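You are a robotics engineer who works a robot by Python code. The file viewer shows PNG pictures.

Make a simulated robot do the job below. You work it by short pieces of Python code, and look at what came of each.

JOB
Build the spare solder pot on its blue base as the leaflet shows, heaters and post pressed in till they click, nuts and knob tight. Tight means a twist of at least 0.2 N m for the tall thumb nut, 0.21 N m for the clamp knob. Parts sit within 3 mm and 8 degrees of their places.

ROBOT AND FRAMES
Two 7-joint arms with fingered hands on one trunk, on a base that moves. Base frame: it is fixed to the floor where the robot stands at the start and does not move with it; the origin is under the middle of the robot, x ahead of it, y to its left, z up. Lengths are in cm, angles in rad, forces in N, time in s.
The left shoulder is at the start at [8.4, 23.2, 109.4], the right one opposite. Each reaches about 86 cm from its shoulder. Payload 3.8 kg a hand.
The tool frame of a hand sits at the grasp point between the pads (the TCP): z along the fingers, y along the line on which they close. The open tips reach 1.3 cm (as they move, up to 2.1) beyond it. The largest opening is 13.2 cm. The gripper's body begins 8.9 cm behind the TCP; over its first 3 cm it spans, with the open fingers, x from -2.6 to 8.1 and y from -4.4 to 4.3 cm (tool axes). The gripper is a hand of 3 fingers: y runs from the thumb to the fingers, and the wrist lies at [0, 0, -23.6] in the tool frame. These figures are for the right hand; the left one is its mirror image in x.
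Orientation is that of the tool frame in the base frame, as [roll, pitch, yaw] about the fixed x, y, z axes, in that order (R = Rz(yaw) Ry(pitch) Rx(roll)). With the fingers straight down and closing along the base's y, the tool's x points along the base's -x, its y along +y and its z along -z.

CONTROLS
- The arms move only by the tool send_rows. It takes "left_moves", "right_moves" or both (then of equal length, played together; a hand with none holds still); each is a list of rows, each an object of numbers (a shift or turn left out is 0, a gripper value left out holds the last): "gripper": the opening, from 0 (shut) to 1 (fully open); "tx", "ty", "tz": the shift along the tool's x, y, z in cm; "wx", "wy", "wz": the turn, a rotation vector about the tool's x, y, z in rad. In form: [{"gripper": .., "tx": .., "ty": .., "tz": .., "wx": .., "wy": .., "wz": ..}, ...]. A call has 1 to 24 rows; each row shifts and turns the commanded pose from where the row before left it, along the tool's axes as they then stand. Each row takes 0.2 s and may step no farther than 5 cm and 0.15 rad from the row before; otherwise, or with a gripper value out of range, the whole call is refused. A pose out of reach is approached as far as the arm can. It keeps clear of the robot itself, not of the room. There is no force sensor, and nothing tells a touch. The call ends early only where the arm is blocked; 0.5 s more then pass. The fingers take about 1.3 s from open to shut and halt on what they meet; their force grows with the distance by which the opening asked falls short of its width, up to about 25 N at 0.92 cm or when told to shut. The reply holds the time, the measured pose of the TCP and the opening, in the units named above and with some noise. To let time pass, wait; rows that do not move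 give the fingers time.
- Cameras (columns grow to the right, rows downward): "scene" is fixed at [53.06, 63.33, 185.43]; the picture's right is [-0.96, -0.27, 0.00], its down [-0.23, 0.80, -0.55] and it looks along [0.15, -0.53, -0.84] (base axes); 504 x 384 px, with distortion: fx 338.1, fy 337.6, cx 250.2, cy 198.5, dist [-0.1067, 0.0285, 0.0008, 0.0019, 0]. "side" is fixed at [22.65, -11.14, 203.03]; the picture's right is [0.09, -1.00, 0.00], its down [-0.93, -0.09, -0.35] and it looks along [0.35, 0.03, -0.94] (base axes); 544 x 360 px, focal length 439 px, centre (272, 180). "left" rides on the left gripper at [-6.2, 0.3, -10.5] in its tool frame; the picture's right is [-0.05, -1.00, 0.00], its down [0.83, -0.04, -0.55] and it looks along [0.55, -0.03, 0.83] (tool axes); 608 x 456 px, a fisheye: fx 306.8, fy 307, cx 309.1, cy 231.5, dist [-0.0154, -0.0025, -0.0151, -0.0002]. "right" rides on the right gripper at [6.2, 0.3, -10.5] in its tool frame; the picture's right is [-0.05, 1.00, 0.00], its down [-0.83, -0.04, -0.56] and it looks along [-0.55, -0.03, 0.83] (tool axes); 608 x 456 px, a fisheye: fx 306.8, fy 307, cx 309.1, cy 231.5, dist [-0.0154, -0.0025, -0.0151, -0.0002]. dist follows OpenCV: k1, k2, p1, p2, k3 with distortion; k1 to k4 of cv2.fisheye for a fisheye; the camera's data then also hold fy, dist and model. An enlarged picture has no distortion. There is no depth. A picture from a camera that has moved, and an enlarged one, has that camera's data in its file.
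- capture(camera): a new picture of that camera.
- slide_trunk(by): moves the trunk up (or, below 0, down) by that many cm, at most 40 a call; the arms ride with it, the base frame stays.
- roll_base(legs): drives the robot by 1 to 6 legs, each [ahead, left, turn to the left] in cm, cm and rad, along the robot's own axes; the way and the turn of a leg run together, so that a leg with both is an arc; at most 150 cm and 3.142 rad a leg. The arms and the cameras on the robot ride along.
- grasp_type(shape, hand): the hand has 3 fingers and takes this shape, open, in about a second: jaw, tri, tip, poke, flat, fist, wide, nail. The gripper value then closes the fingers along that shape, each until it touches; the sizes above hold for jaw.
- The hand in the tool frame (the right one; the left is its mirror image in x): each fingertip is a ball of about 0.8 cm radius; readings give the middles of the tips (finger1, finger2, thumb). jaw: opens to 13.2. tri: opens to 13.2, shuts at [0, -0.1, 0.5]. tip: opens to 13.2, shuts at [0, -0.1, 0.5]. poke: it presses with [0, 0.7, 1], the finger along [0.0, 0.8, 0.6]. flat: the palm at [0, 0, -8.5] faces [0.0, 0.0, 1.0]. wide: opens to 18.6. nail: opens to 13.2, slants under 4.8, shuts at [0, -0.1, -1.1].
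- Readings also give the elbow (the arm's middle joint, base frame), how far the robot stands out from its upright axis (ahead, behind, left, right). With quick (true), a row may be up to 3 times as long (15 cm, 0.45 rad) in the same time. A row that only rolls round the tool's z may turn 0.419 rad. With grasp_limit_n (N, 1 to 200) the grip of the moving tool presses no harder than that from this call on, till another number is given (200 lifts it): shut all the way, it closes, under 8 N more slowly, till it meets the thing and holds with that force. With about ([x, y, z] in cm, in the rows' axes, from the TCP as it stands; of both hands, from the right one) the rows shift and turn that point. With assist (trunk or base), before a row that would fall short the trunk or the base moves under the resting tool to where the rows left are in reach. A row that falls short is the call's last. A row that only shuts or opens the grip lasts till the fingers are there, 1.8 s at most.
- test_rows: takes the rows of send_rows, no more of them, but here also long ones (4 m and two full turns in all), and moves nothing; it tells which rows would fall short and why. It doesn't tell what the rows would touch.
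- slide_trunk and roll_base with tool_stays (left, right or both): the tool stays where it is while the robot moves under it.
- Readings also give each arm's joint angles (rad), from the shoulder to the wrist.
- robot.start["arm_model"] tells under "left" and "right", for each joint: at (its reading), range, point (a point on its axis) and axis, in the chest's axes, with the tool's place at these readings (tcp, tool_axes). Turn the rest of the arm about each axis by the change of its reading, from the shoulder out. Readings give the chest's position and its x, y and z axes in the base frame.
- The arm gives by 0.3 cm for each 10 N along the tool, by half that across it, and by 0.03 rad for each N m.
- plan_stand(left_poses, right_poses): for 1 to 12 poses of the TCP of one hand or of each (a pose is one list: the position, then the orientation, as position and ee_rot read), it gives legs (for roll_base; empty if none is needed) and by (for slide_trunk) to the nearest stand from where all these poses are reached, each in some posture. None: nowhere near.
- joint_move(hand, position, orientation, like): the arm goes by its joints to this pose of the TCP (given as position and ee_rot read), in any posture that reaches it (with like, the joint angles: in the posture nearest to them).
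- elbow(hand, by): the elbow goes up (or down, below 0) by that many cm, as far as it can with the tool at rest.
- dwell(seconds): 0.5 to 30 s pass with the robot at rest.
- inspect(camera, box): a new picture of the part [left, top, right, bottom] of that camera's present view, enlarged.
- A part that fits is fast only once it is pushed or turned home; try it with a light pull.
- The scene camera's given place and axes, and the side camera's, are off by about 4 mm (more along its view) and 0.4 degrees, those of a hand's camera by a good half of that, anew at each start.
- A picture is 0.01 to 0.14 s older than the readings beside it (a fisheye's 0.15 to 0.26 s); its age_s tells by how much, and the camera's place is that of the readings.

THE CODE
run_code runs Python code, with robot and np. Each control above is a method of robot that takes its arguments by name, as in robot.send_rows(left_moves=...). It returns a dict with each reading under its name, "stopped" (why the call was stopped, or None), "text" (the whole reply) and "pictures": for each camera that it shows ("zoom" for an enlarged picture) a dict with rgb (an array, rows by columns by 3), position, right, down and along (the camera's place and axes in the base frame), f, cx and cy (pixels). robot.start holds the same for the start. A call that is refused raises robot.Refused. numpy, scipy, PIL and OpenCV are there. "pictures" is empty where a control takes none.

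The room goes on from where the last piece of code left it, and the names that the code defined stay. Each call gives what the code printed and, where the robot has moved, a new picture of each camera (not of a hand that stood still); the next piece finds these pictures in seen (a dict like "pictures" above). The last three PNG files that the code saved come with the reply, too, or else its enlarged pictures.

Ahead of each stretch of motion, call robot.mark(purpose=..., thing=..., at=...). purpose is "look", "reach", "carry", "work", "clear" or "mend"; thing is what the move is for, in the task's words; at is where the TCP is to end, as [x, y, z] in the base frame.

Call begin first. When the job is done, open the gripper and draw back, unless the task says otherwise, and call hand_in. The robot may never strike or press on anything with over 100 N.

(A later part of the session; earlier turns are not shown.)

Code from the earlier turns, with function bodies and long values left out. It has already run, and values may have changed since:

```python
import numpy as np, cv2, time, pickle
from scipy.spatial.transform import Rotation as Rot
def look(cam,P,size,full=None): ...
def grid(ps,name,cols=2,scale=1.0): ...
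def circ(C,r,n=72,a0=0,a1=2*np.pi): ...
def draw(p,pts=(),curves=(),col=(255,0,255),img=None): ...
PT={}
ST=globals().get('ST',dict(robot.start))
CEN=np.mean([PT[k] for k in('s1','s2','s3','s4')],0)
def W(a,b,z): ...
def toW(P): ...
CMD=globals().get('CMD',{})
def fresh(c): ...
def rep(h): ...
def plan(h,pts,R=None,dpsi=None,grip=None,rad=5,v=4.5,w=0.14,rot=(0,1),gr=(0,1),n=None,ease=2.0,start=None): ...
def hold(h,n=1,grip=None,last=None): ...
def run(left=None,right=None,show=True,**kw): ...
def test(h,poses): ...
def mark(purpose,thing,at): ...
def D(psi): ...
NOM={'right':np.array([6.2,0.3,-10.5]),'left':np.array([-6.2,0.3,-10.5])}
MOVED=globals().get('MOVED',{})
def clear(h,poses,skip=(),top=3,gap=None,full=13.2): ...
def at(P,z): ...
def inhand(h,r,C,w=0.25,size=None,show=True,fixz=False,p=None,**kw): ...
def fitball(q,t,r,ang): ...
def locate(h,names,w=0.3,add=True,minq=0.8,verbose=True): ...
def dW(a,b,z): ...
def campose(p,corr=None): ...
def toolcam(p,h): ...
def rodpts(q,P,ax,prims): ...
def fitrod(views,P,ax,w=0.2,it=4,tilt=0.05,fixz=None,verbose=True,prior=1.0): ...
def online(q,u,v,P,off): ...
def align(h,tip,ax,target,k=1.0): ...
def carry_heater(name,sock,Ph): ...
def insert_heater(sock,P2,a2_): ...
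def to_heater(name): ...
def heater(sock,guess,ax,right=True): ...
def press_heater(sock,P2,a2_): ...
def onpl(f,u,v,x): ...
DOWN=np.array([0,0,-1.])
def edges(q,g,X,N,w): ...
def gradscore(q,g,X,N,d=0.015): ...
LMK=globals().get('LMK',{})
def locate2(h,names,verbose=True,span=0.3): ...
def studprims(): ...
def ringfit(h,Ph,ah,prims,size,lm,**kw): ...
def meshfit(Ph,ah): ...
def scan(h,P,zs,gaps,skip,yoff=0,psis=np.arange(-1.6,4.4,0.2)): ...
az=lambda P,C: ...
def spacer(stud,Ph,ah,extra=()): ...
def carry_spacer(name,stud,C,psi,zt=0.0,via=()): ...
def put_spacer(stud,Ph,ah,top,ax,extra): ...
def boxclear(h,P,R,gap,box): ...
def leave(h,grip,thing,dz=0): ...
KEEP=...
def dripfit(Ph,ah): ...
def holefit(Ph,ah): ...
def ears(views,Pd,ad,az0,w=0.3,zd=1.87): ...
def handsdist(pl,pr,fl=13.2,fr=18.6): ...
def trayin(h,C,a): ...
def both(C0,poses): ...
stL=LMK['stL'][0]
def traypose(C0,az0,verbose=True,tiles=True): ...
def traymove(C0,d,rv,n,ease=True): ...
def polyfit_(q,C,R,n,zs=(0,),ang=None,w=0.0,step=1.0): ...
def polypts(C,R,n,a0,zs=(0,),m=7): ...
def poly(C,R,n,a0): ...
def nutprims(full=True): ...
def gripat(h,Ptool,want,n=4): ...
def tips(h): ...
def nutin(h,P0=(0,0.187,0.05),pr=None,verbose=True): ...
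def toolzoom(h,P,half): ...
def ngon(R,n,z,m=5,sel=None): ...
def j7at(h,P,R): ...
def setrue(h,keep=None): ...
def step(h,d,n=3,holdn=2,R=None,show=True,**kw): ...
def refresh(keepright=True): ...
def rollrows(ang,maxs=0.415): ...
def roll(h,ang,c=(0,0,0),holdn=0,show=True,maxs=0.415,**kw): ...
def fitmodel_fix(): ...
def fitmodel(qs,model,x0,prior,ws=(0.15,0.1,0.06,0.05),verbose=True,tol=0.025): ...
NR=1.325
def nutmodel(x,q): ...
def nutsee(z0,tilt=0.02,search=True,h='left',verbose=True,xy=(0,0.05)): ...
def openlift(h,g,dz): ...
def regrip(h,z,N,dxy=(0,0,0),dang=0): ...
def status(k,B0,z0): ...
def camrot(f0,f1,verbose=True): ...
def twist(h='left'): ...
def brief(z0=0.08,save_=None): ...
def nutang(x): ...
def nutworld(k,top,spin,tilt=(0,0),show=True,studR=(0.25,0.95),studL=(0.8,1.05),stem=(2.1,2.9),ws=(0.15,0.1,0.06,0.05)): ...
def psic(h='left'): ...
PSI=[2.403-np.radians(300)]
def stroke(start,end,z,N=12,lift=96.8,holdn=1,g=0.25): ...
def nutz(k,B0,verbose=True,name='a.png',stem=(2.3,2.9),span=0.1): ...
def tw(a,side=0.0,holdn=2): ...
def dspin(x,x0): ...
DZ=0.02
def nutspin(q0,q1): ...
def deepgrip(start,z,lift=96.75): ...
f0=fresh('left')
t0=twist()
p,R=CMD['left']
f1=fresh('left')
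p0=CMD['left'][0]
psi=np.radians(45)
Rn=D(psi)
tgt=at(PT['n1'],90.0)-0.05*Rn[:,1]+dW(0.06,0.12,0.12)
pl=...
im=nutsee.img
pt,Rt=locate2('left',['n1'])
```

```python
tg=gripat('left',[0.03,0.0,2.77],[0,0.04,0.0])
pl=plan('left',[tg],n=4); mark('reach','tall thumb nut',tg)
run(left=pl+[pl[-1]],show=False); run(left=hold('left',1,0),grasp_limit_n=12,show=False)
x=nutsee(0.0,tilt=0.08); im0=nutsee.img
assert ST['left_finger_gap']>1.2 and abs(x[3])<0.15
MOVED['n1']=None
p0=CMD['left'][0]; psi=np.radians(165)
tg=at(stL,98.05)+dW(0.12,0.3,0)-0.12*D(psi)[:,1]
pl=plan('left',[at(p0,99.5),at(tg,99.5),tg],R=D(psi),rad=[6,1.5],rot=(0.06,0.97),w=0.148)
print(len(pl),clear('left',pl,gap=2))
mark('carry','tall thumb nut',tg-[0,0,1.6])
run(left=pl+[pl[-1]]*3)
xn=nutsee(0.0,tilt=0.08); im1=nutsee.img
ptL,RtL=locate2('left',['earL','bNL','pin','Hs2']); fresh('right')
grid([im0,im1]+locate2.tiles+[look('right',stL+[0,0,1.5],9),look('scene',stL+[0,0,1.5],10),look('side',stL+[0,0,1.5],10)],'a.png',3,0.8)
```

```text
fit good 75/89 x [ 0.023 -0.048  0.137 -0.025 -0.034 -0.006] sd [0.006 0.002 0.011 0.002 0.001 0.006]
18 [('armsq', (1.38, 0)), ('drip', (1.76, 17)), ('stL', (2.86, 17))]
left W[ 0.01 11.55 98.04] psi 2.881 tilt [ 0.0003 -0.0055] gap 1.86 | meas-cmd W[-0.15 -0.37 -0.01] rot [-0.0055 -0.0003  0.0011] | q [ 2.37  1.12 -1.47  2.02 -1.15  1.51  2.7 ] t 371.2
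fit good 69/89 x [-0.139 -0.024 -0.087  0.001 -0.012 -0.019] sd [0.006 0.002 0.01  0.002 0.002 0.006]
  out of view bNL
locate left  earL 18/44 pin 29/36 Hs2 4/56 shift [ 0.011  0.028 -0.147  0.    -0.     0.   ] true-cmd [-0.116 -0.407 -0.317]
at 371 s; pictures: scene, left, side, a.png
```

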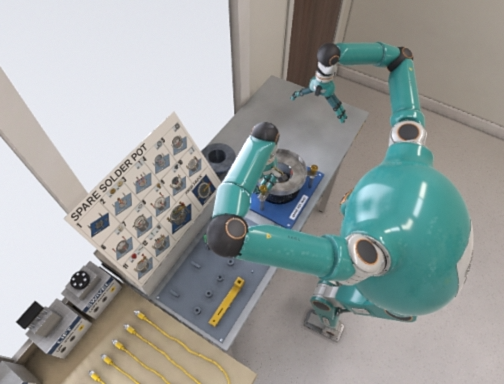

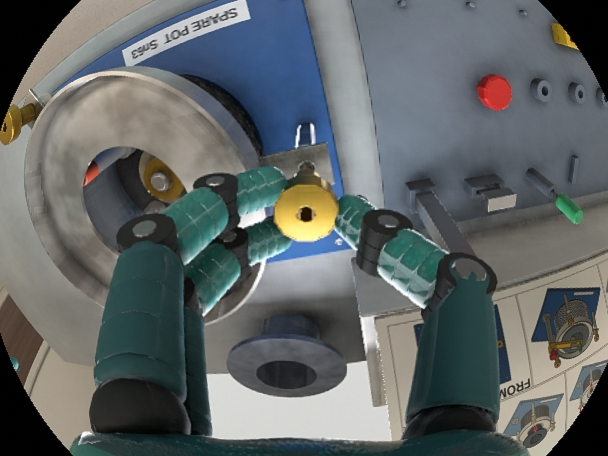

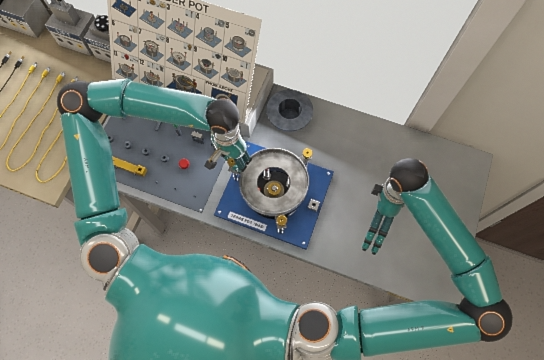

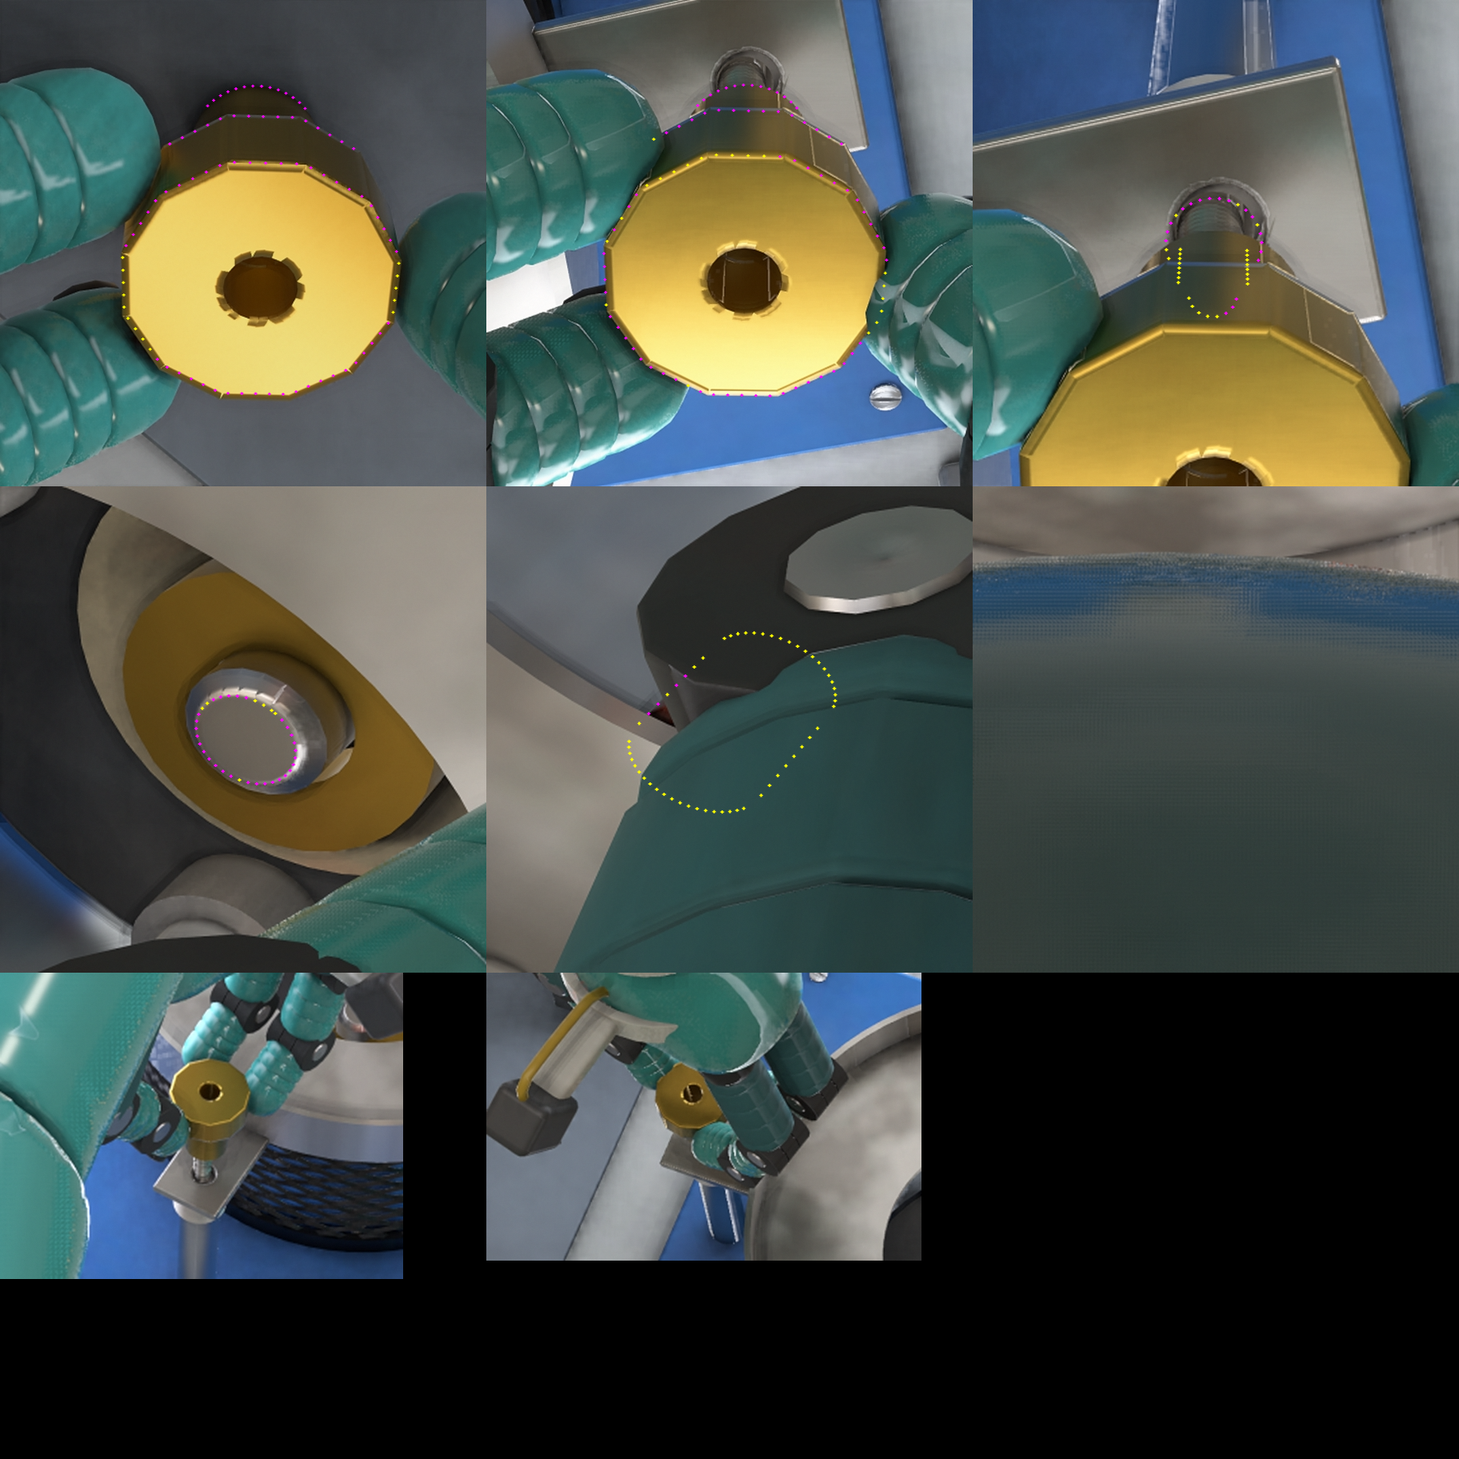

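```python
LMK['shaftL']=(at(stL,92.85),[('line',0.7,3.2,7.5,14),('circ',0.7,7.97,-70,70,14)],7,5.5)
LMK['holeL']=(stL,[('circ',0.47,1.06,-80,80,20)],3.6,0.8)
ptL,RtL=locate2('left',['shaftL','bFL','pin']); t1=locate2.tiles
def nutworld2(k,top,spin,cam='scene',studR=(0.3,0.95),studL=(0.9,1.05),ws=(0.15,0.1,0.06,0.05)):
    S=LMK['st'+k][0]; top=np.array(top,float); mid=(top+at(S,93.15))/2
    qs=[look(cam,mid-[0,0,1.0],7),look('left',top-[0,0,1.7],5.2)]
    oL=campose(qs[-1])[0]; azc=np.arctan2(*(oL-top)[[1,0]])
    near=[i for i in range(12) if abs((spin+i*np.pi/6-azc+np.pi)%(2*np.pi)-np.pi)<0.8]
    def model(x,q):
        T=top+x[:3]; up=np.array([x[3],x[4],1.]); up/=np.linalg.norm(up); Xs=[];Ns=[]
        def add(X,N): Xs.append(X); Ns.append(N)
        R=Rot.from_rotvec(np.cross([0,0,1],up)).as_matrix()@Rot.from_euler('z',spin+x[5]).as_matrix()
        if q['cam']==cam:
            add(*rodpts(q,T,-up,[('line',0.69,2.3,2.9,8),('circ',0.69,2.98,-75,75,24)])); X,N=ngon(NR,12,-0.04,m=3); add(T+X@R.T,N@R.T)
            if studR: add(*rodpts(q,S,DOWN,[('line',0.29,studR[0],studR[1],8)]))
            add(*rodpts(q,at(S,92.85),DOWN,[('circ',0.9,1.6,-70,70,12),('line',0.7,2.6,4.5,8)])); d=x[6:9]
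        else:
            for X,N in(ngon(NR,12,-0.04),ngon(NR,12,-0.98,sel=near)): add(T+X@R.T,N@R.T)
            add(*rodpts(q,T,-up,[('circ',0.69,2.98,-50,50,14)]))
            if studL: add(*rodpts(q,S,DOWN,[('line',0.29,studL[0],studL[1],6)]))
            d=x[9:12]
        return np.vstack(Xs)-d,np.vstack(Ns)
    x=fitmodel(qs,model,[0]*12,[.5,.5,.5,.03,.03,.2]+[.06]*3+[.04]*3,ws=ws,verbose=False,tol=0.04)
    T=top+x[:3]; up=np.array([x[3],x[4],1.]); up/=np.linalg.norm(up); B=T-2.98*up
    print('good %.2f nut bottom - stud tip W%s top W%s tilt %s cam shifts %s sd %s'%(fitmodel.good,(toW(B)-toW(S)).round(3),(toW(T)-toW(S)).round(3),x[3:5].round(3),x[6:].round(2),fitmodel.sd[:3].round(3)))
    return T,up,spin+x[5]
top=ptL+RtL@xn[:3]; fx=RtL@Rot.from_rotvec([0,0,xn[5]]).as_matrix()[:,0]; print('by left alone',(toW(top)-toW(stL)).round(3))
fresh('scene'); T,up,sp=nutworld2('L',top,np.arctan2(fx[1],fx[0]))
grid(t1+fitmodel.imgs,'a.png',3,0.85)
```

```text
locate left  shaftL 31/42 bFL 25/30 pin 28/36 shift [-0.021  0.088 -0.032  0.    -0.     0.001] true-cmd [-0.162 -0.348 -0.203]
by left alone [-0.139  0.127  3.719]
good 0.83 nut bottom - stud tip W[-0.192  0.192  0.929] top W[-0.196  0.183  3.909] tilt [-0.002 -0.003] cam shifts [-0.02  0.01  0.    0.    0.06  0.15] sd [0.004 0.007 0.014]
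at 371 s; pictures: a.png
```

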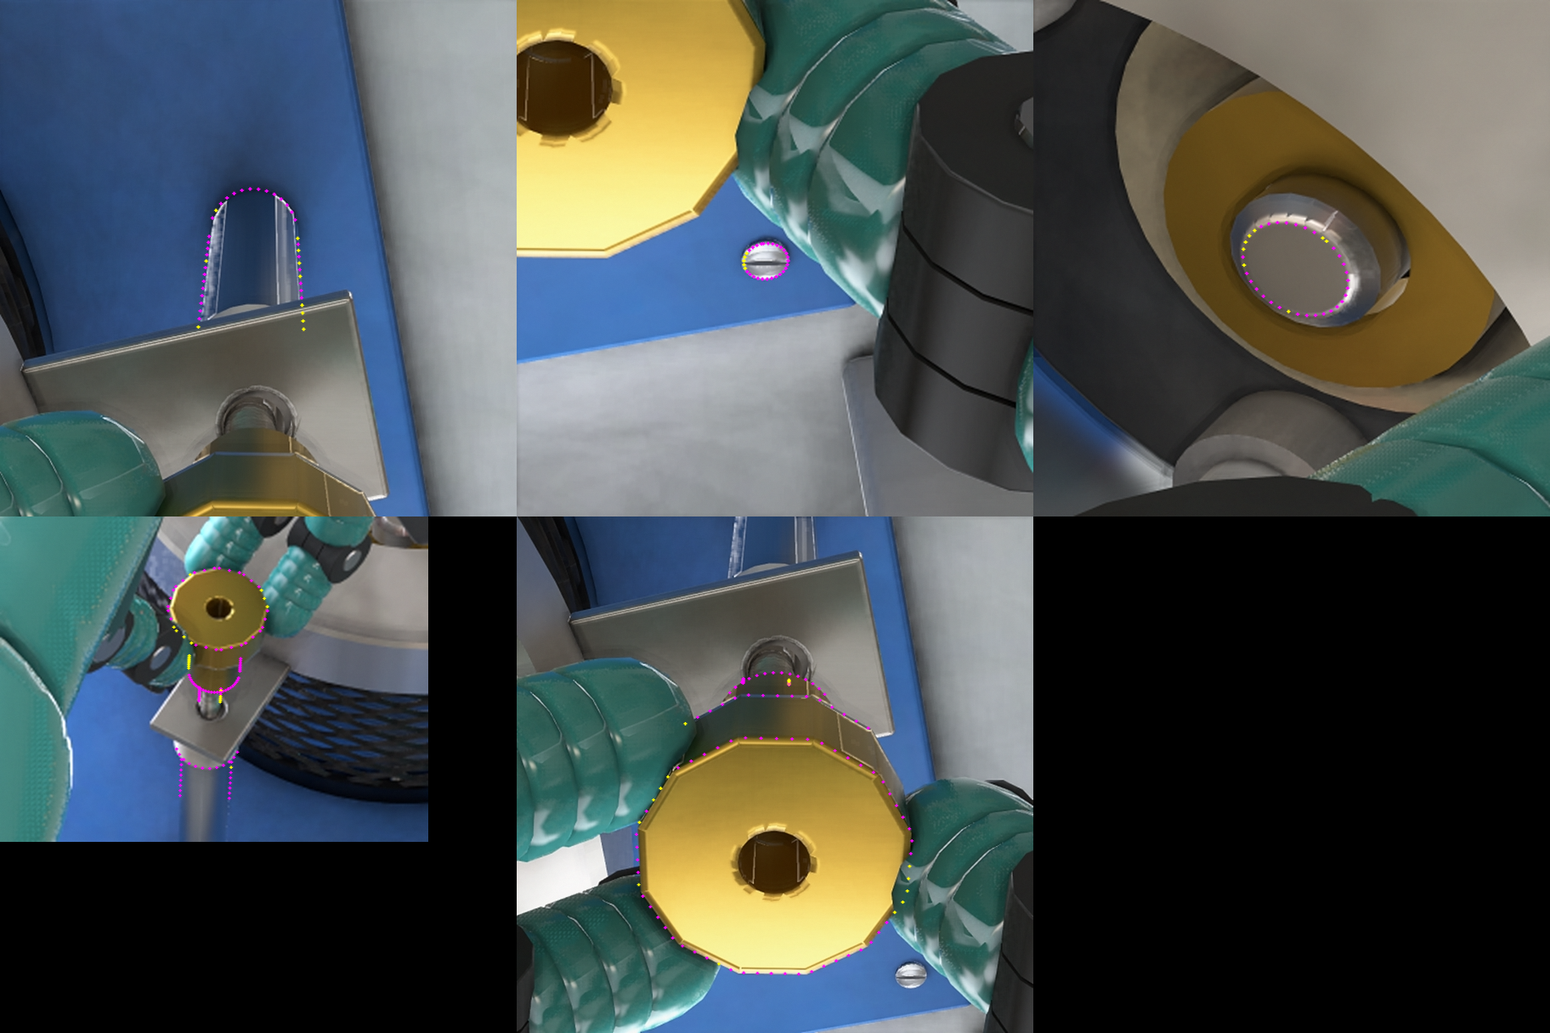

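```python
d=dW(0.17,-0.15,-0.6); step('left',d)
fresh('left'); ptL,RtL=locate2('left',['shaftL','bFL','pin']); t1=locate2.tiles
top=ptL+RtL@xn[:3]; print('by left alone',(toW(top)-toW(stL)).round(3))
fresh('scene'); T,up,sp=nutworld2('L',T+d,sp,studR=(0.75,1.0),studL=None)
z=look('left',stL-[0,0,0.8],2.6)
grid(fitmodel.imgs+[draw(z,[at(stL,93.15)],[circ(at(stL,93.15),0.3)])],'a.png',3,0.85)
```

```text
left W[ 0.14 11.47 97.44] psi 2.879 tilt [ 0.0003 -0.0055] gap 1.86 | meas-cmd W[-0.18 -0.29 -0.01] rot [-0.0055 -0.0003 -0.0009] | q [ 2.35  1.11 -1.47  2.02 -1.16  1.5   2.7 ] t 372.3
locate left  shaftL 26/42 bFL 25/30 pin 25/36 shift [-0.017 -0.013 -0.105  0.    -0.     0.001] true-cmd [-0.165 -0.186 -0.143]
by left alone [0.028 0.139 3.179]
good 0.87 nut bottom - stud tip W[0.005 0.115 0.254] top W[0.004 0.103 3.234] tilt [-0.001 -0.004] cam shifts [-0.01  0.01  0.02 -0.   -0.04  0.02] sd [0.006 0.022 0.033]
at 372 s; pictures: scene, left, side, a.png
```

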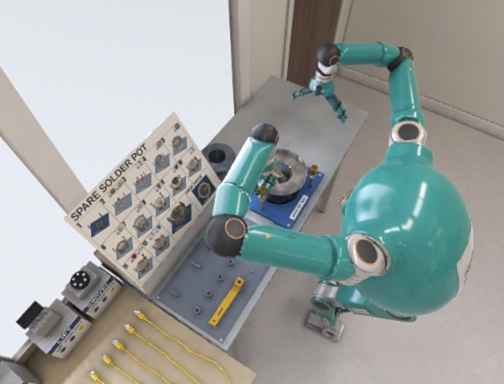

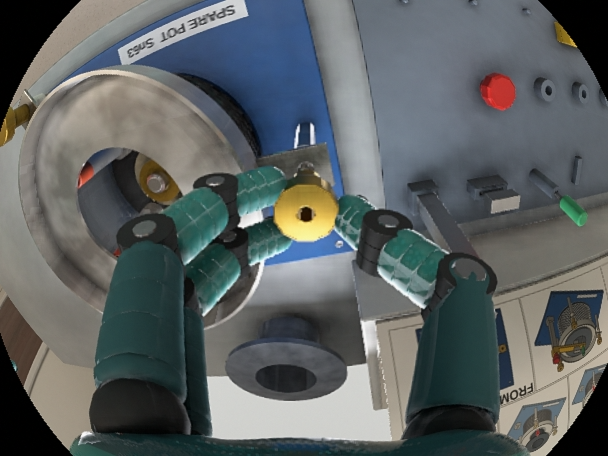

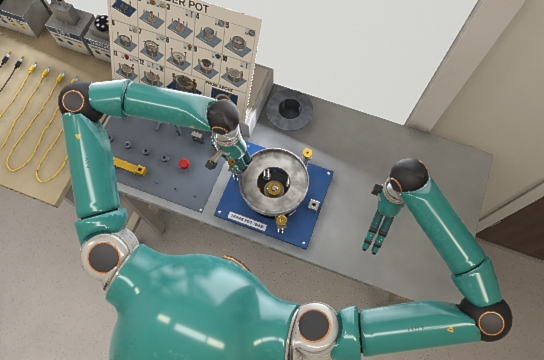

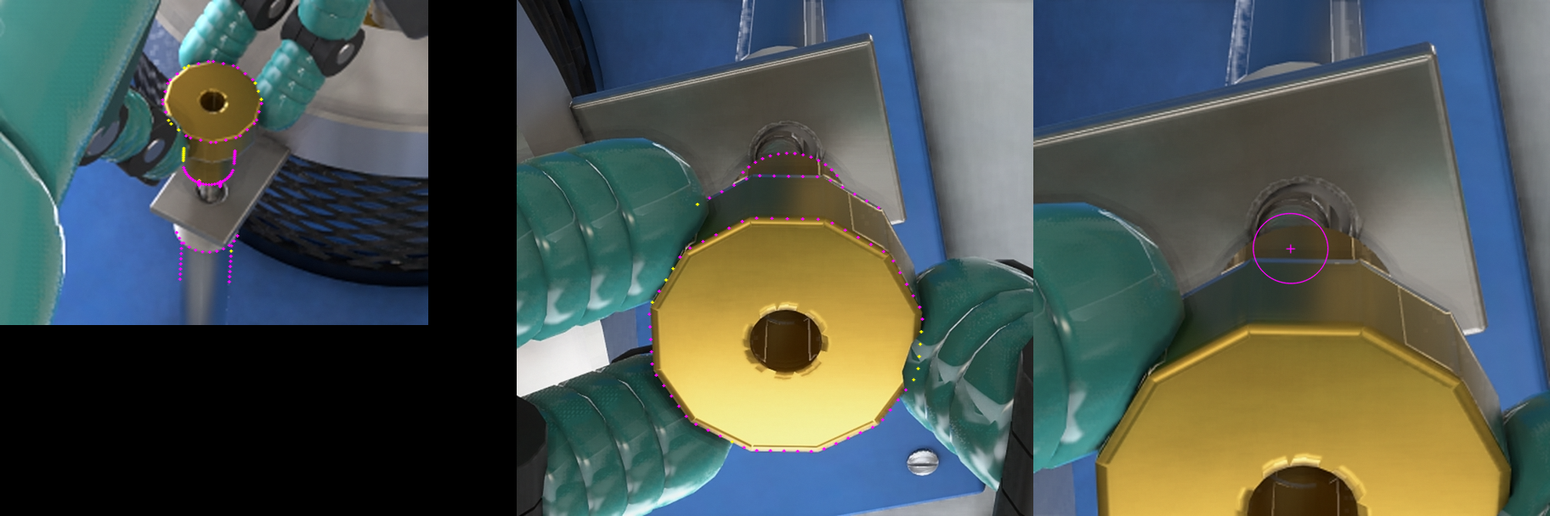

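```python
p=CMD['left'][0]; R=CMD['left'][1]
pl=[(p+dW(-0.01,-0.12,-0.08),R,0)]+plan('left',[p+dW(-0.01,-0.12,-1.05)],n=4,start=(p+dW(-0.01,-0.12,-0.08),R,0))
run(left=pl+[pl[-1]])
def nuttop(k,z0,name=None,verbose=True):
    """height of the nut from the scene camera, the nut being on the stud's axis"""
    S=LMK['st'+k][0]; fresh('scene'); q=look('scene',at(S,z0-2),7)
    def model(x,q):
        X,N=rodpts(q,at(S,z0+x[0]),DOWN,[('circ',1.305,0.04,0,355,36),('circ',0.36,0,0,355,16),('circ',0.69,2.98,-75,75,16)])
        X2,N2=rodpts(q,at(S,92.85),DOWN,[('circ',0.9,1.6,-70,70,12),('line',0.7,2.6,4.5,8)])
        return np.vstack([X+[x[1],x[2],0],X2])-x[3:6],np.vstack([N,N2])
    x=fitmodel([q],model,[0]*6,[.4,.02,.02,.03,.03,.03],ws=(0.15,0.1,0.07),verbose=False,tol=0.04); nuttop.img=fitmodel.imgs[0]
    if verbose: print('nut top %.3f (end %.3f over the ear) good %.2f'%(z0+x[0],z0+x[0]-2.98-93.15,fitmodel.good),x[1:].round(2))
    return z0+x[0]
zt=nuttop('L',96.55); xn=nutsee(-0.1,tilt=0.05); ims=[nuttop.img,nutsee.img]; print('cmd z',CMD['left'][0][2])
assert abs(zt-96.53)<0.15
AB=np.array([-0.06,0.04,0]); mark('work','tall thumb nut',CMD['left'][0]); PSI[0]=np.radians(165)
roll('left',np.radians(318),AB,holdn=1); PSI[0]-=np.radians(318)
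zt=nuttop('L',96.45); x=nutsee(-0.05); grid(ims+[nuttop.img,nutsee.img],'a.png',2,0.9)
```

```text
left W[ 0.15 11.44 96.42] psi 2.881 tilt [ 0.002  -0.0065] gap 1.86 | meas-cmd W[-0.16 -0.2   0.02] rot [-0.0065 -0.002   0.0011] | q [ 2.34  1.1  -1.48  2.04 -1.18  1.48  2.71] t 373.6
nut top 96.578 (end 0.448 over the ear) good 0.84 [-0.01 -0.   -0.02 -0.01  0.  ]
fit good 70/89 x [-0.12  -0.03  -0.109  0.    -0.033 -0.013] sd [0.006 0.002 0.01  0.002 0.002 0.006]
cmd z 96.4
left W[ 0.15 11.55 96.3 ] psi -2.674 tilt [ 0.0015 -0.0023] gap 1.44 | meas-cmd W[-0.13 -0.14 -0.1 ] rot [-0.0023 -0.0015 -0.0039] | q [ 1.97  1.01 -1.03  2.03 -1.33  1.77 -2.74] t 377.1
nut top 96.564 (end 0.434 over the ear) good 0.40 [ 0.01  0.   -0.03 -0.01  0.01]
fit good 50/89 x [-0.116 -0.091 -0.137  0.004 -0.034 -0.127] sd [0.007 0.003 0.012 0.002 0.002 0.007]
at 377 s; pictures: scene, left, side, a.png
```

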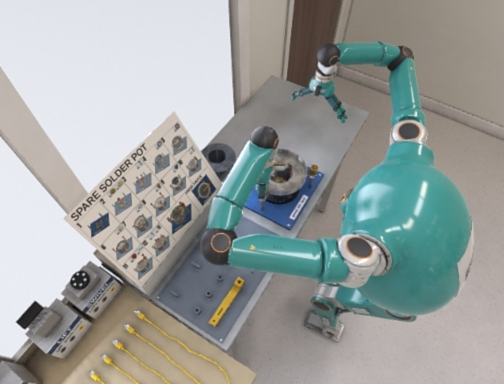

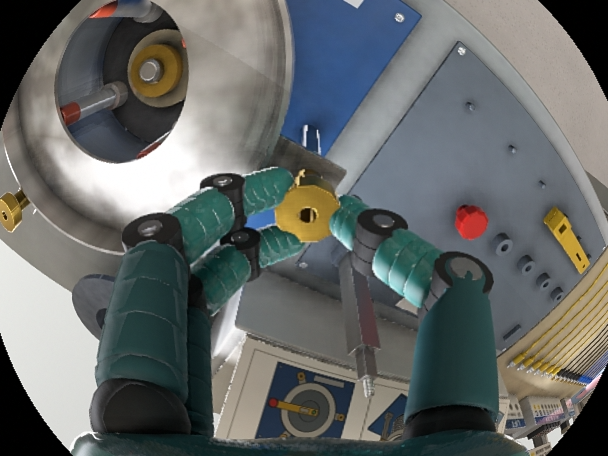

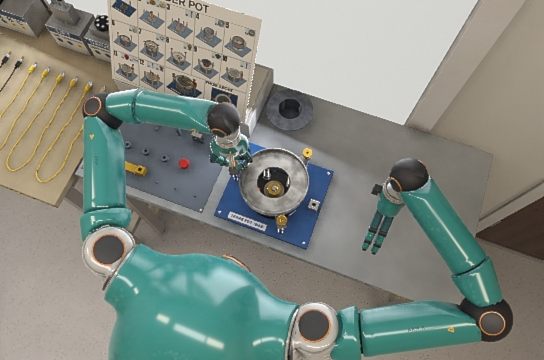

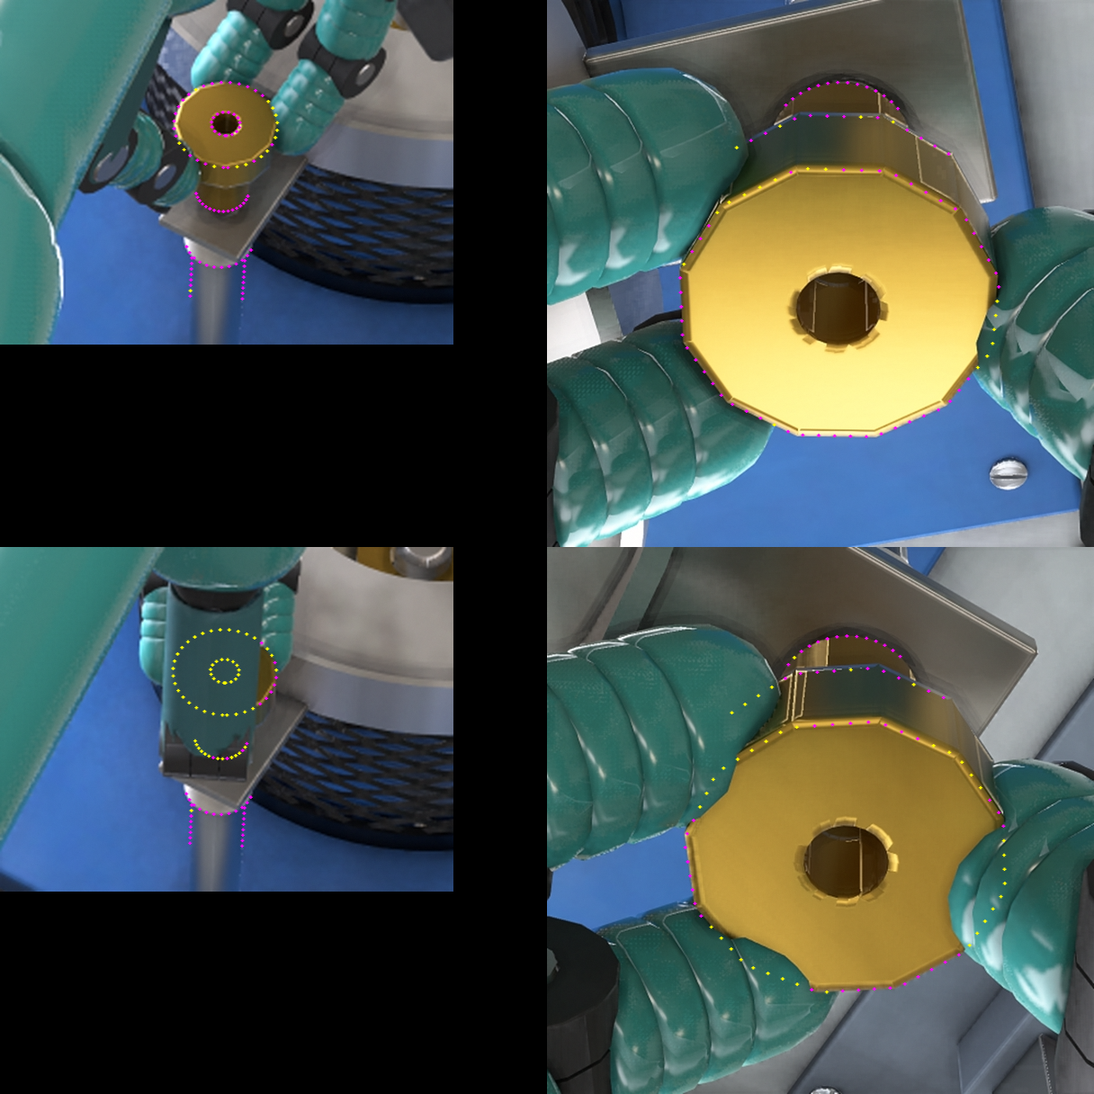

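```python
def back(start,lift=96.85,g=0.25,holdn=1):
    openlift('left',g,lift-CMD['left'][0][2]); roll('left',-(start-PSI[0]),AB,show=False,holdn=holdn); PSI[0]=start
def forth(end,z,dxy=np.zeros(3),N=12,holdn=1):
    p,R=CMD['left']; lift=p[2]; p=p+dxy; run(left=[(at(p,(z+lift)/2),R,0.2),(at(p,z),R,0.17)],show=False); run(left=hold('left',1,0),show=False,grasp_limit_n=N)
    roll('left',PSI[0]-end,AB,holdn=holdn,show=False); PSI[0]=end; rep('left')
def offs(ztop):
    zz=CMD['left'][0][2]+DZ-ztop; x=nutsee(zz,xy=(0,0.05)); R=CMD['left'][1]; o=NOM['left']; xs=o+(x[:3]-o)*(zz-o[2])/(x[2]-o[2])
    d=R@(xs-AB); d[2]=0; print('   off',(toW(CEN+d)).round(2)[:2],'nut in tool',xs.round(2),'fit z %.2f spin %.2f'%(x[2],x[5])); return d,x
DZ=-0.05
back(np.radians(165)); zt=nuttop('L',96.5); d,x=offs(zt-0.05); grid([nuttop.img,nutsee.img],'a.png',2); rep('left')
```

```text
nut top 96.510 (end 0.380 over the ear) good 0.91 [ 0.01 -0.   -0.03 -0.01  0.01]
fit good 78/89 x [-0.037 -0.082  0.346  0.001 -0.039  0.207] sd [0.006 0.002 0.01  0.002 0.002 0.005]
   off [0.05 0.11] nut in tool [-0.04 -0.08  0.34] fit z 0.35 spin 0.21
left W[ 0.08 11.37 96.88] psi 2.885 tilt [ 0.0008 -0.0046] gap 3.37 | meas-cmd W[-0.24 -0.27  0.03] rot [-0.0046 -0.0008  0.0051] | q [ 2.45  1.11 -1.61  2.03 -1.13  1.42  2.68] t 381.7
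at 382 s; pictures: scene, left, side, a.png
```

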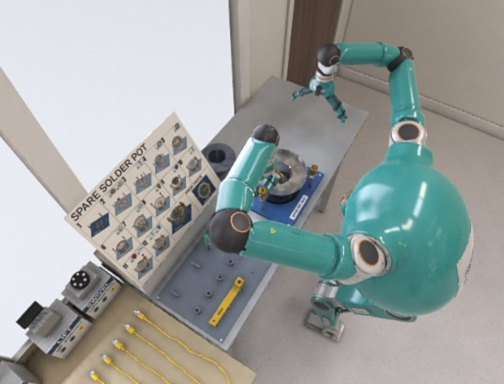

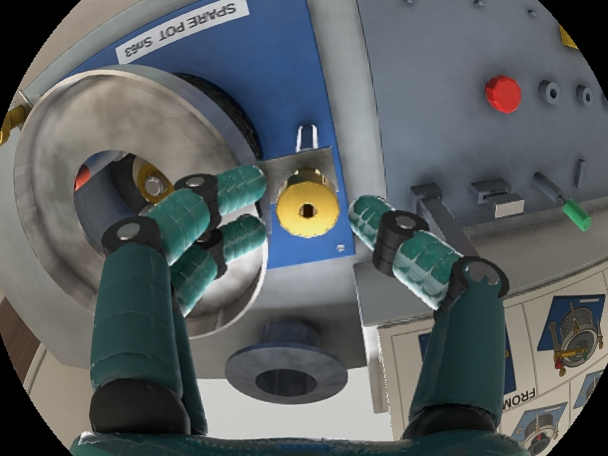

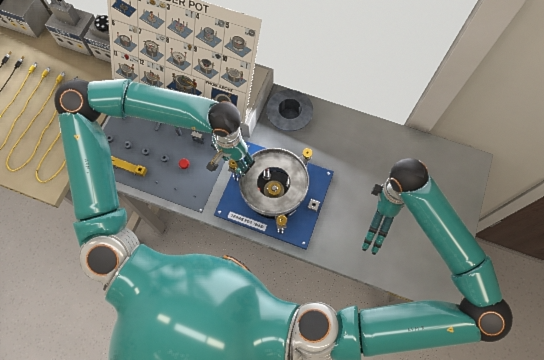

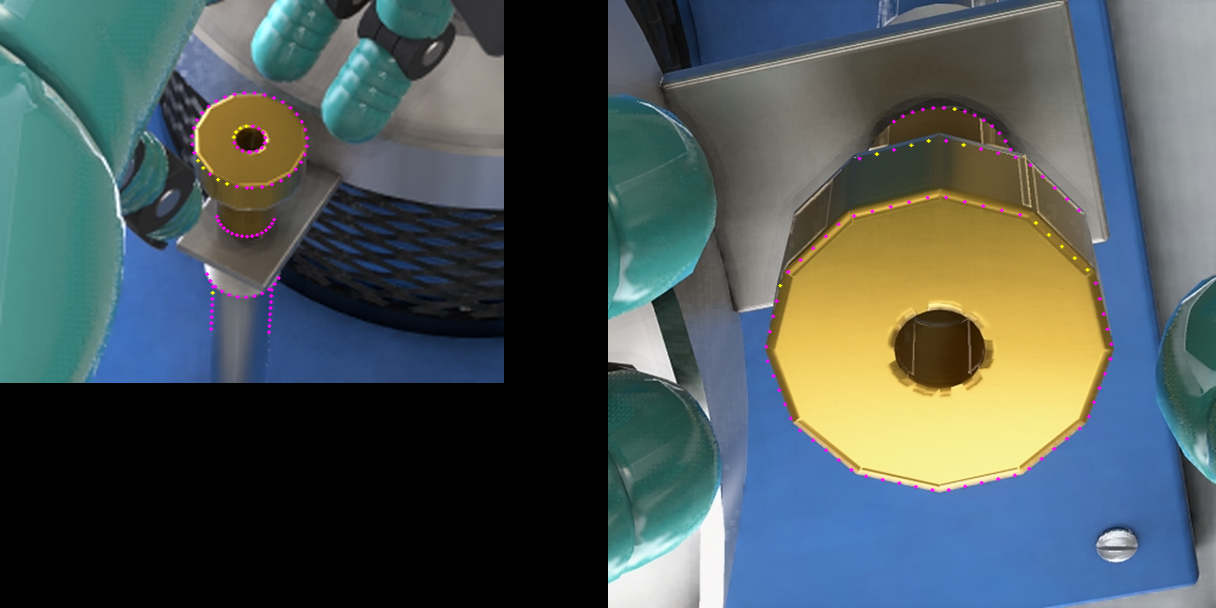

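```python
ims=[]
for k in'NF': nuttop(k,96.1); ims.append(nuttop.img)
for z,zexp in((96.52,96.42),(96.5,96.33)):
    forth(np.radians(-155),z,d*0.7); x=brief(0.05); ims.append(nutsee.img)
    back(np.radians(165 if z>96.51 else 105)); ztp=zt; zt=nuttop('L',zexp); ims.append(nuttop.img); d,x=offs(zt-0.05)
    if not(0.04<ztp-zt<0.14): print('odd'); break
grid(ims,'a.png',3,0.8)
```

```text
nut top 96.110 (end -0.020 over the ear) good 0.91 [ 0.   -0.    0.    0.02 -0.02]
nut top 96.100 (end -0.030 over the ear) good 0.00 [0. 0. 0. 0. 0.]
left W[ 0.02 11.53 96.54] psi -2.704 tilt [-0.0004 -0.0037] gap 1.79 | meas-cmd W[-0.29 -0.23  0.02] rot [-0.0037  0.0004  0.001 ] | q [ 2.    1.02 -1.03  2.03 -1.31  1.77 -2.77] t 386.5
   psi -2.71 lag 0.0010 spin -0.032 at [ 0.13 -0.03  0.12] tips [[-1.19, 1.39, 0.47], [1.19, 1.3, 0.42], [-0.04, -1.66, 0.24]] q7 -2.773
nut top 96.407 (end 0.277 over the ear) good 0.92 [ 0.   -0.   -0.03 -0.01  0.01]
fit good 69/89 x [-0.075  0.006  0.468  0.002 -0.031 -0.189] sd [0.006 0.002 0.01  0.002 0.001 0.005]
   off [-0.02  0.04] nut in tool [-0.09  0.01  0.44] fit z 0.47 spin -0.19
left W[ 0.08 11.59 96.5 ] psi -2.710 tilt [-0.0058 -0.0016] gap 1.56 | meas-cmd W[-0.22 -0.2   0.  ] rot [-0.0016  0.0058 -0.005 ] | q [ 1.99  1.02 -1.05  2.03 -1.32  1.76 -2.79] t 395.9
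   psi -2.71 lag -0.0050 spin 0.133 at [ 0.04 -0.05  0.11] tips [[-1.19, 1.4, 0.42], [1.26, 1.09, 0.5], [0.12, -1.69, 0.34]] q7 -2.786
nut top 96.351 (end 0.221 over the ear) good 0.86 [ 0.02 -0.   -0.03 -0.01  0.01]
fit good 81/89 x [ 0.038  0.089  0.465 -0.004 -0.019 -0.016] sd [0.006 0.002 0.01  0.002 0.001 0.005]
   off [-0.02 -0.13] nut in tool [0.06 0.09 0.5 ] fit z 0.47 spin -0.02
at 400 s; pictures: scene, left, side, a.png
```

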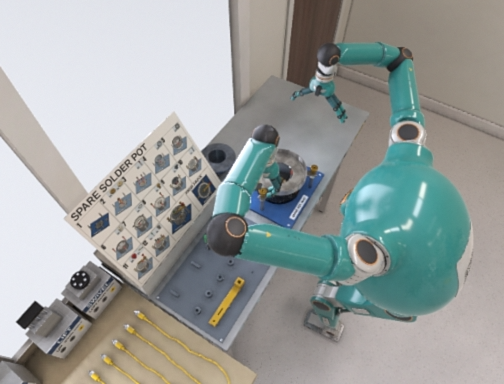

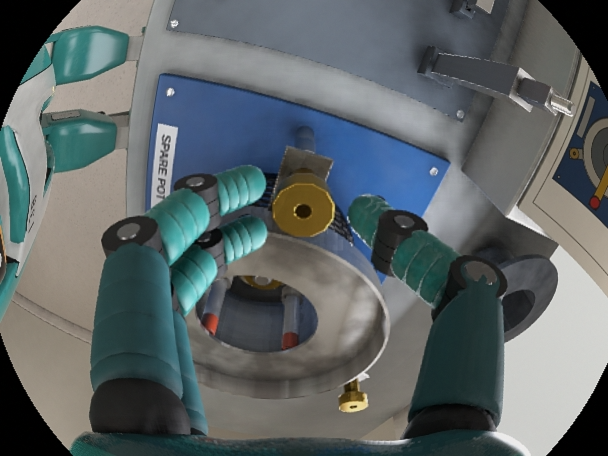

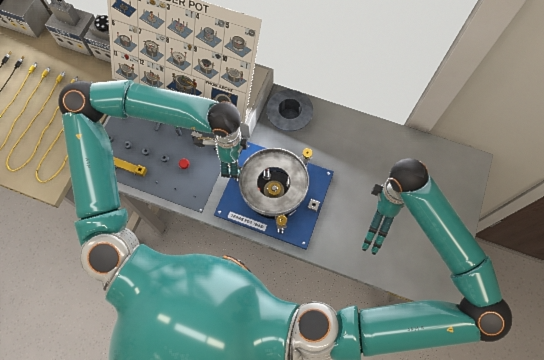

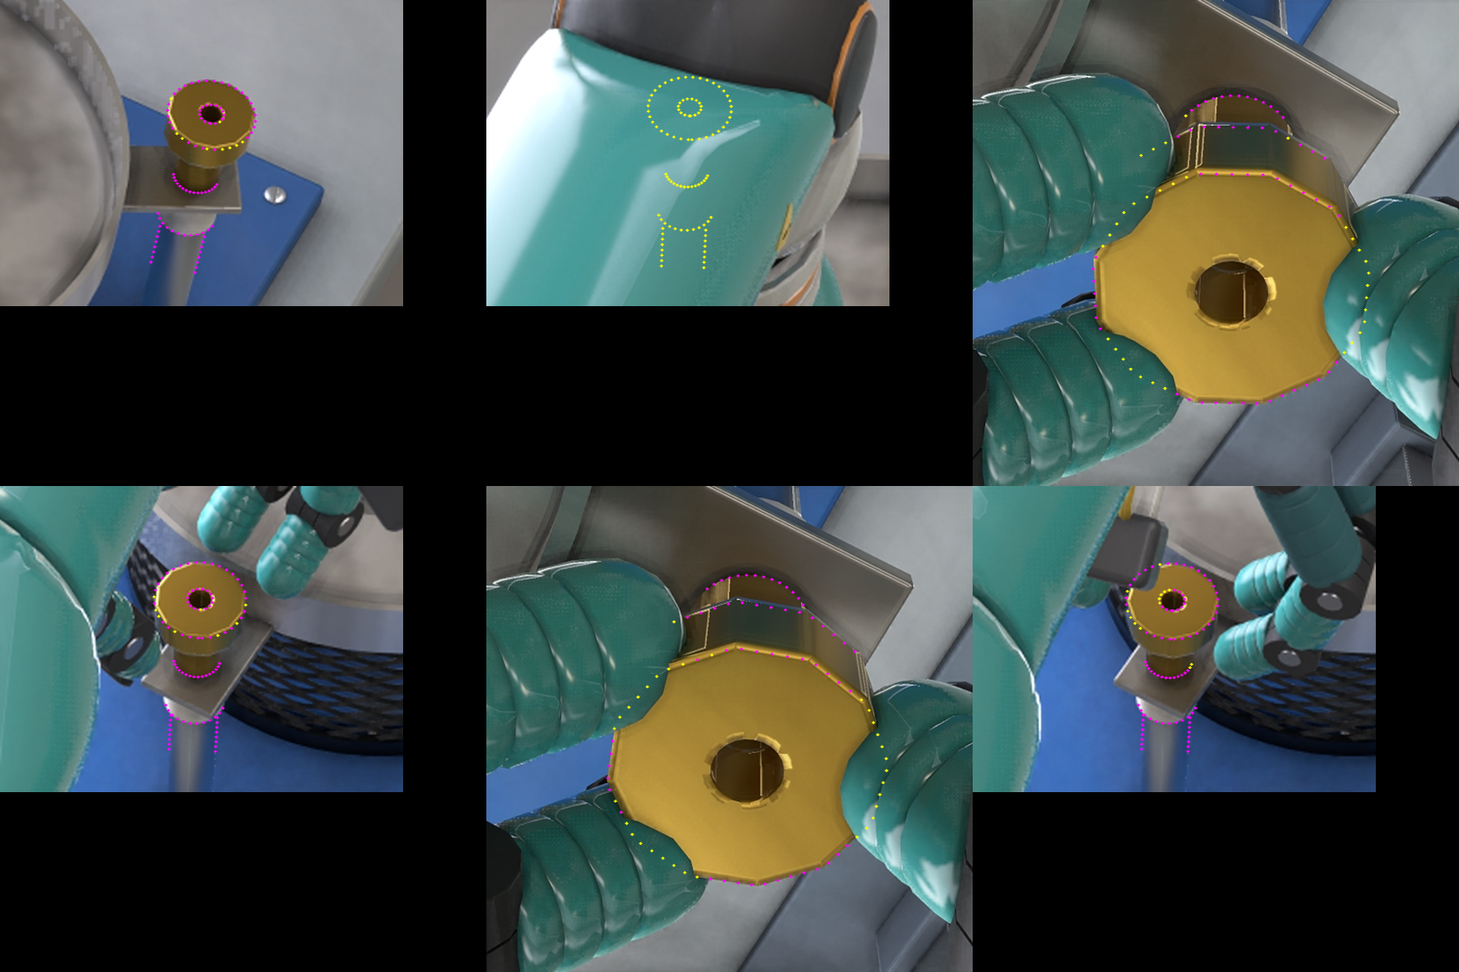

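```python
ims=[]
for z,zexp in((96.38,96.27),(96.36,96.2)):
    forth(np.radians(-157),z,d*0.4); x=brief(0.05); ims.append(nutsee.img)
    back(np.radians(107)); ztp=zt; zt=nuttop('L',zexp); ims.append(nuttop.img); d,x=offs(zt-0.03)
    if not(0.03<ztp-zt<0.14): print('odd'); break
grid(ims,'a.png',2,0.8)
```

```text
left W[-0.17 11.66 96.36] psi -2.742 tilt [-0.0022  0.0013] gap 1.35 | meas-cmd W[-0.47 -0.08 -0.02] rot [ 0.0013  0.0022 -0.0021] | q [ 2.    1.02 -1.06  2.04 -1.31  1.75 -2.81] t 404.9
   psi -2.74 lag -0.0021 spin -0.002 at [0.14 0.1  0.14] tips [[-1.27, 1.21, 0.4], [1.18, 1.2, 0.2], [-0.03, -1.48, 0.41]] q7 -2.813
nut top 96.276 (end 0.146 over the ear) good 0.86 [ 0.02 -0.   -0.03 -0.    0.01]
fit good 80/89 x [-0.095  0.056  0.668 -0.003 -0.02  -0.112] sd [0.006 0.002 0.01  0.002 0.001 0.006]
   off [-0.05  0.09] nut in tool [-0.16  0.06  0.55] fit z 0.67 spin -0.11
left W[-0.05 11.54 96.41] psi -2.735 tilt [-0.0039 -0.0011] gap 1.42 | meas-cmd W[-0.33 -0.23  0.05] rot [-0.0011  0.0039  0.0049] | q [ 2.02  1.03 -1.07  2.04 -1.3   1.75 -2.81] t 413.3
   psi -2.74 lag 0.0049 spin -0.067 at [0.11 0.07 0.21] tips [[-1.24, 1.29, 0.43], [1.19, 0.99, 0.41], [0.0, -1.38, 0.33]] q7 -2.812
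nut top 96.184 (end 0.054 over the ear) good 0.85 [ 0.01 -0.   -0.03  0.    0.  ]
fit good 81/89 x [ 0.022  0.044  0.619 -0.002 -0.025 -0.17 ] sd [0.006 0.002 0.01  0.002 0.001 0.006]
   off [ 0.02 -0.09] nut in tool [0.04 0.04 0.65] fit z 0.62 spin -0.17
at 417 s; pictures: scene, side, a.png
```

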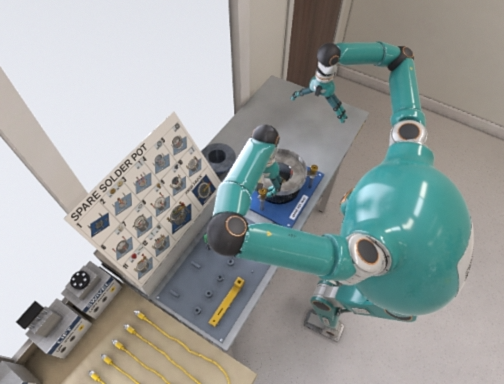

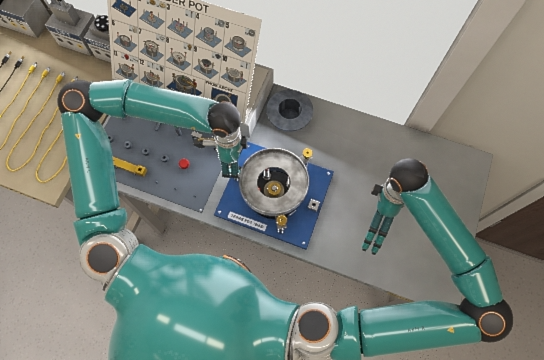

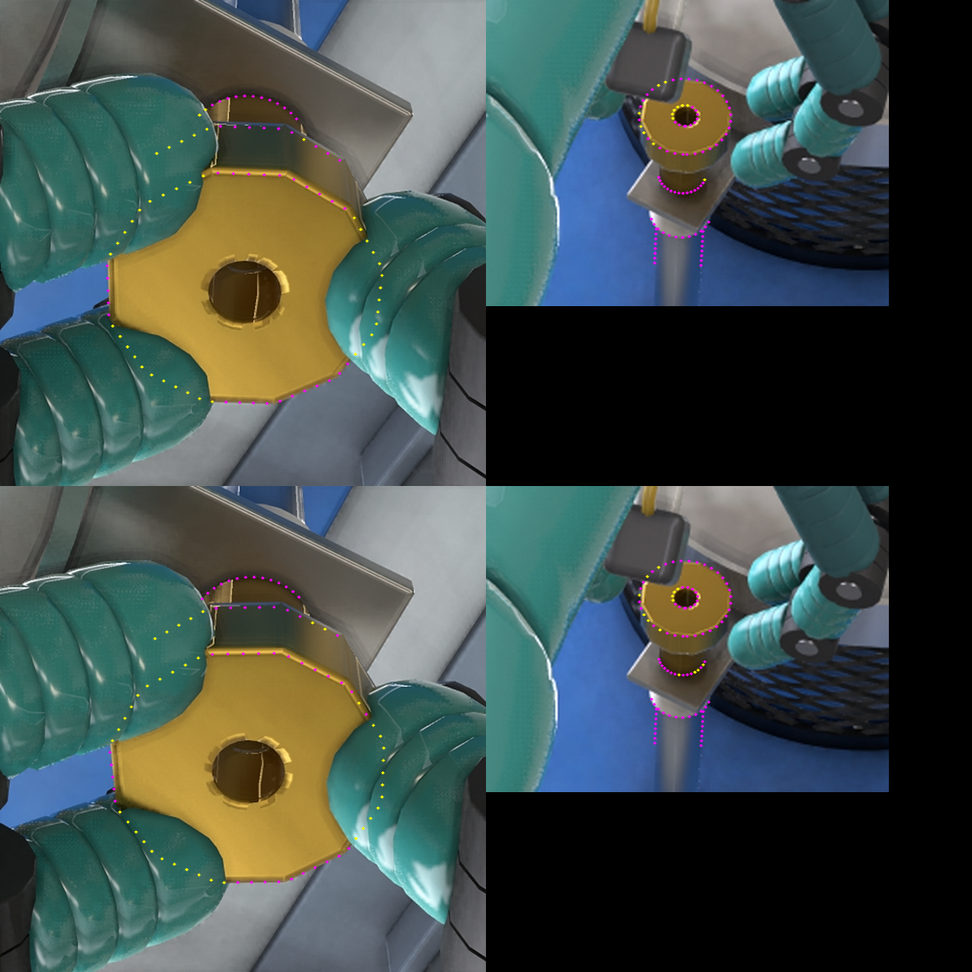

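```python
def nutmodel(x,q):
    X1,N1=ngon(NR,12,0.04); sel=[i for i in range(12) if abs((i*np.pi/6+nutmodel.s0-np.pi+np.pi)%(2*np.pi)-np.pi)<0.6]; X2,N2=ngon(NR,12,0.98,sel=sel)
    a=np.radians(np.linspace(135,225,14))-nutmodel.s0; N3=np.c_[np.cos(a),np.sin(a),0*a]; X3=N3*0.7+[0,0,2.96]
    R=Rot.from_rotvec([x[3],x[4],0]).as_matrix()@Rot.from_rotvec([0,0,x[5]]).as_matrix()
    return x[:3]+np.vstack([X1,X2,X3])@R.T,np.vstack([N1,N2,N3])@R.T
nutmodel.s0=0
AB=np.array([-0.04,0.08,0])
p,R=CMD['left']; lift=p[2]; z=95.97; p=p+d*0.7
run(left=[(at(p,(z+lift)/2),R,0.21),(at(p,z),R,0.2),(at(p,z),R,0.19)],show=False); run(left=hold('left',1,0),show=False,grasp_limit_n=25)
xp=brief(-0.15); ims=[nutsee.img]
for i in range(6):
    x=tw(0.19,0.02 if twist()<0.006 else 0.05); ims.append(nutsee.img); s=dspin(x,xp); xp=x; print('      slip %.3f'%s)
    if s<-0.09: break
grid(ims[-6:],'a.png',3,0.7)
```

```text
psi 1.87 lag -0.0076 spin -0.334 at [-0.21  0.05  0.11] tips [[-1.22, 1.66, 0.68], [1.3, 1.11, 0.55], [-0.05, -1.63, 0.61]] q7 1.696
   psi 1.68 lag 0.0084 spin 0.117 at [-0.41  0.1  -0.24] tips [[-1.16, 1.53, 0.63], [1.29, 0.24, 0.24], [0.0, -1.25, 0.36]] q7 1.525
      slip -0.073
   psi 1.49 lag 0.0034 spin 0.092 at [-0.35  0.12 -0.17] tips [[-1.16, 1.53, 0.63], [1.29, 0.24, 0.24], [0.0, -1.25, 0.36]] q7 1.330
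      slip -0.024
   psi 1.30 lag 0.0034 spin 0.079 at [-0.38  0.15 -0.07] tips [[-1.18, 1.55, 0.73], [1.23, 0.2, 0.35], [0.0, -1.25, 0.36]] q7 1.148
      slip -0.014
   psi 1.11 lag 0.0044 spin 0.054 at [-0.32  0.16  0.03] tips [[-1.18, 1.55, 0.73], [1.23, 0.2, 0.35], [0.0, -1.25, 0.36]] q7 0.970
      slip -0.025
   psi 0.92 lag 0.0084 spin 0.039 at [-0.37  0.14 -0.27] tips [[-1.18, 1.55, 0.73], [1.29, 0.14, 0.3], [0.0, -1.25, 0.36]] q7 0.787
      slip -0.015
   psi 0.73 lag 0.0084 spin 0.121 at [-0.43  0.11 -0.3 ] tips [[-1.22, 1.53, 0.7], [1.29, 0.14, 0.3], [0.0, -1.25, 0.36]] q7 0.597
      slip 0.082
at 425 s; pictures: scene, left, side, a.png
```

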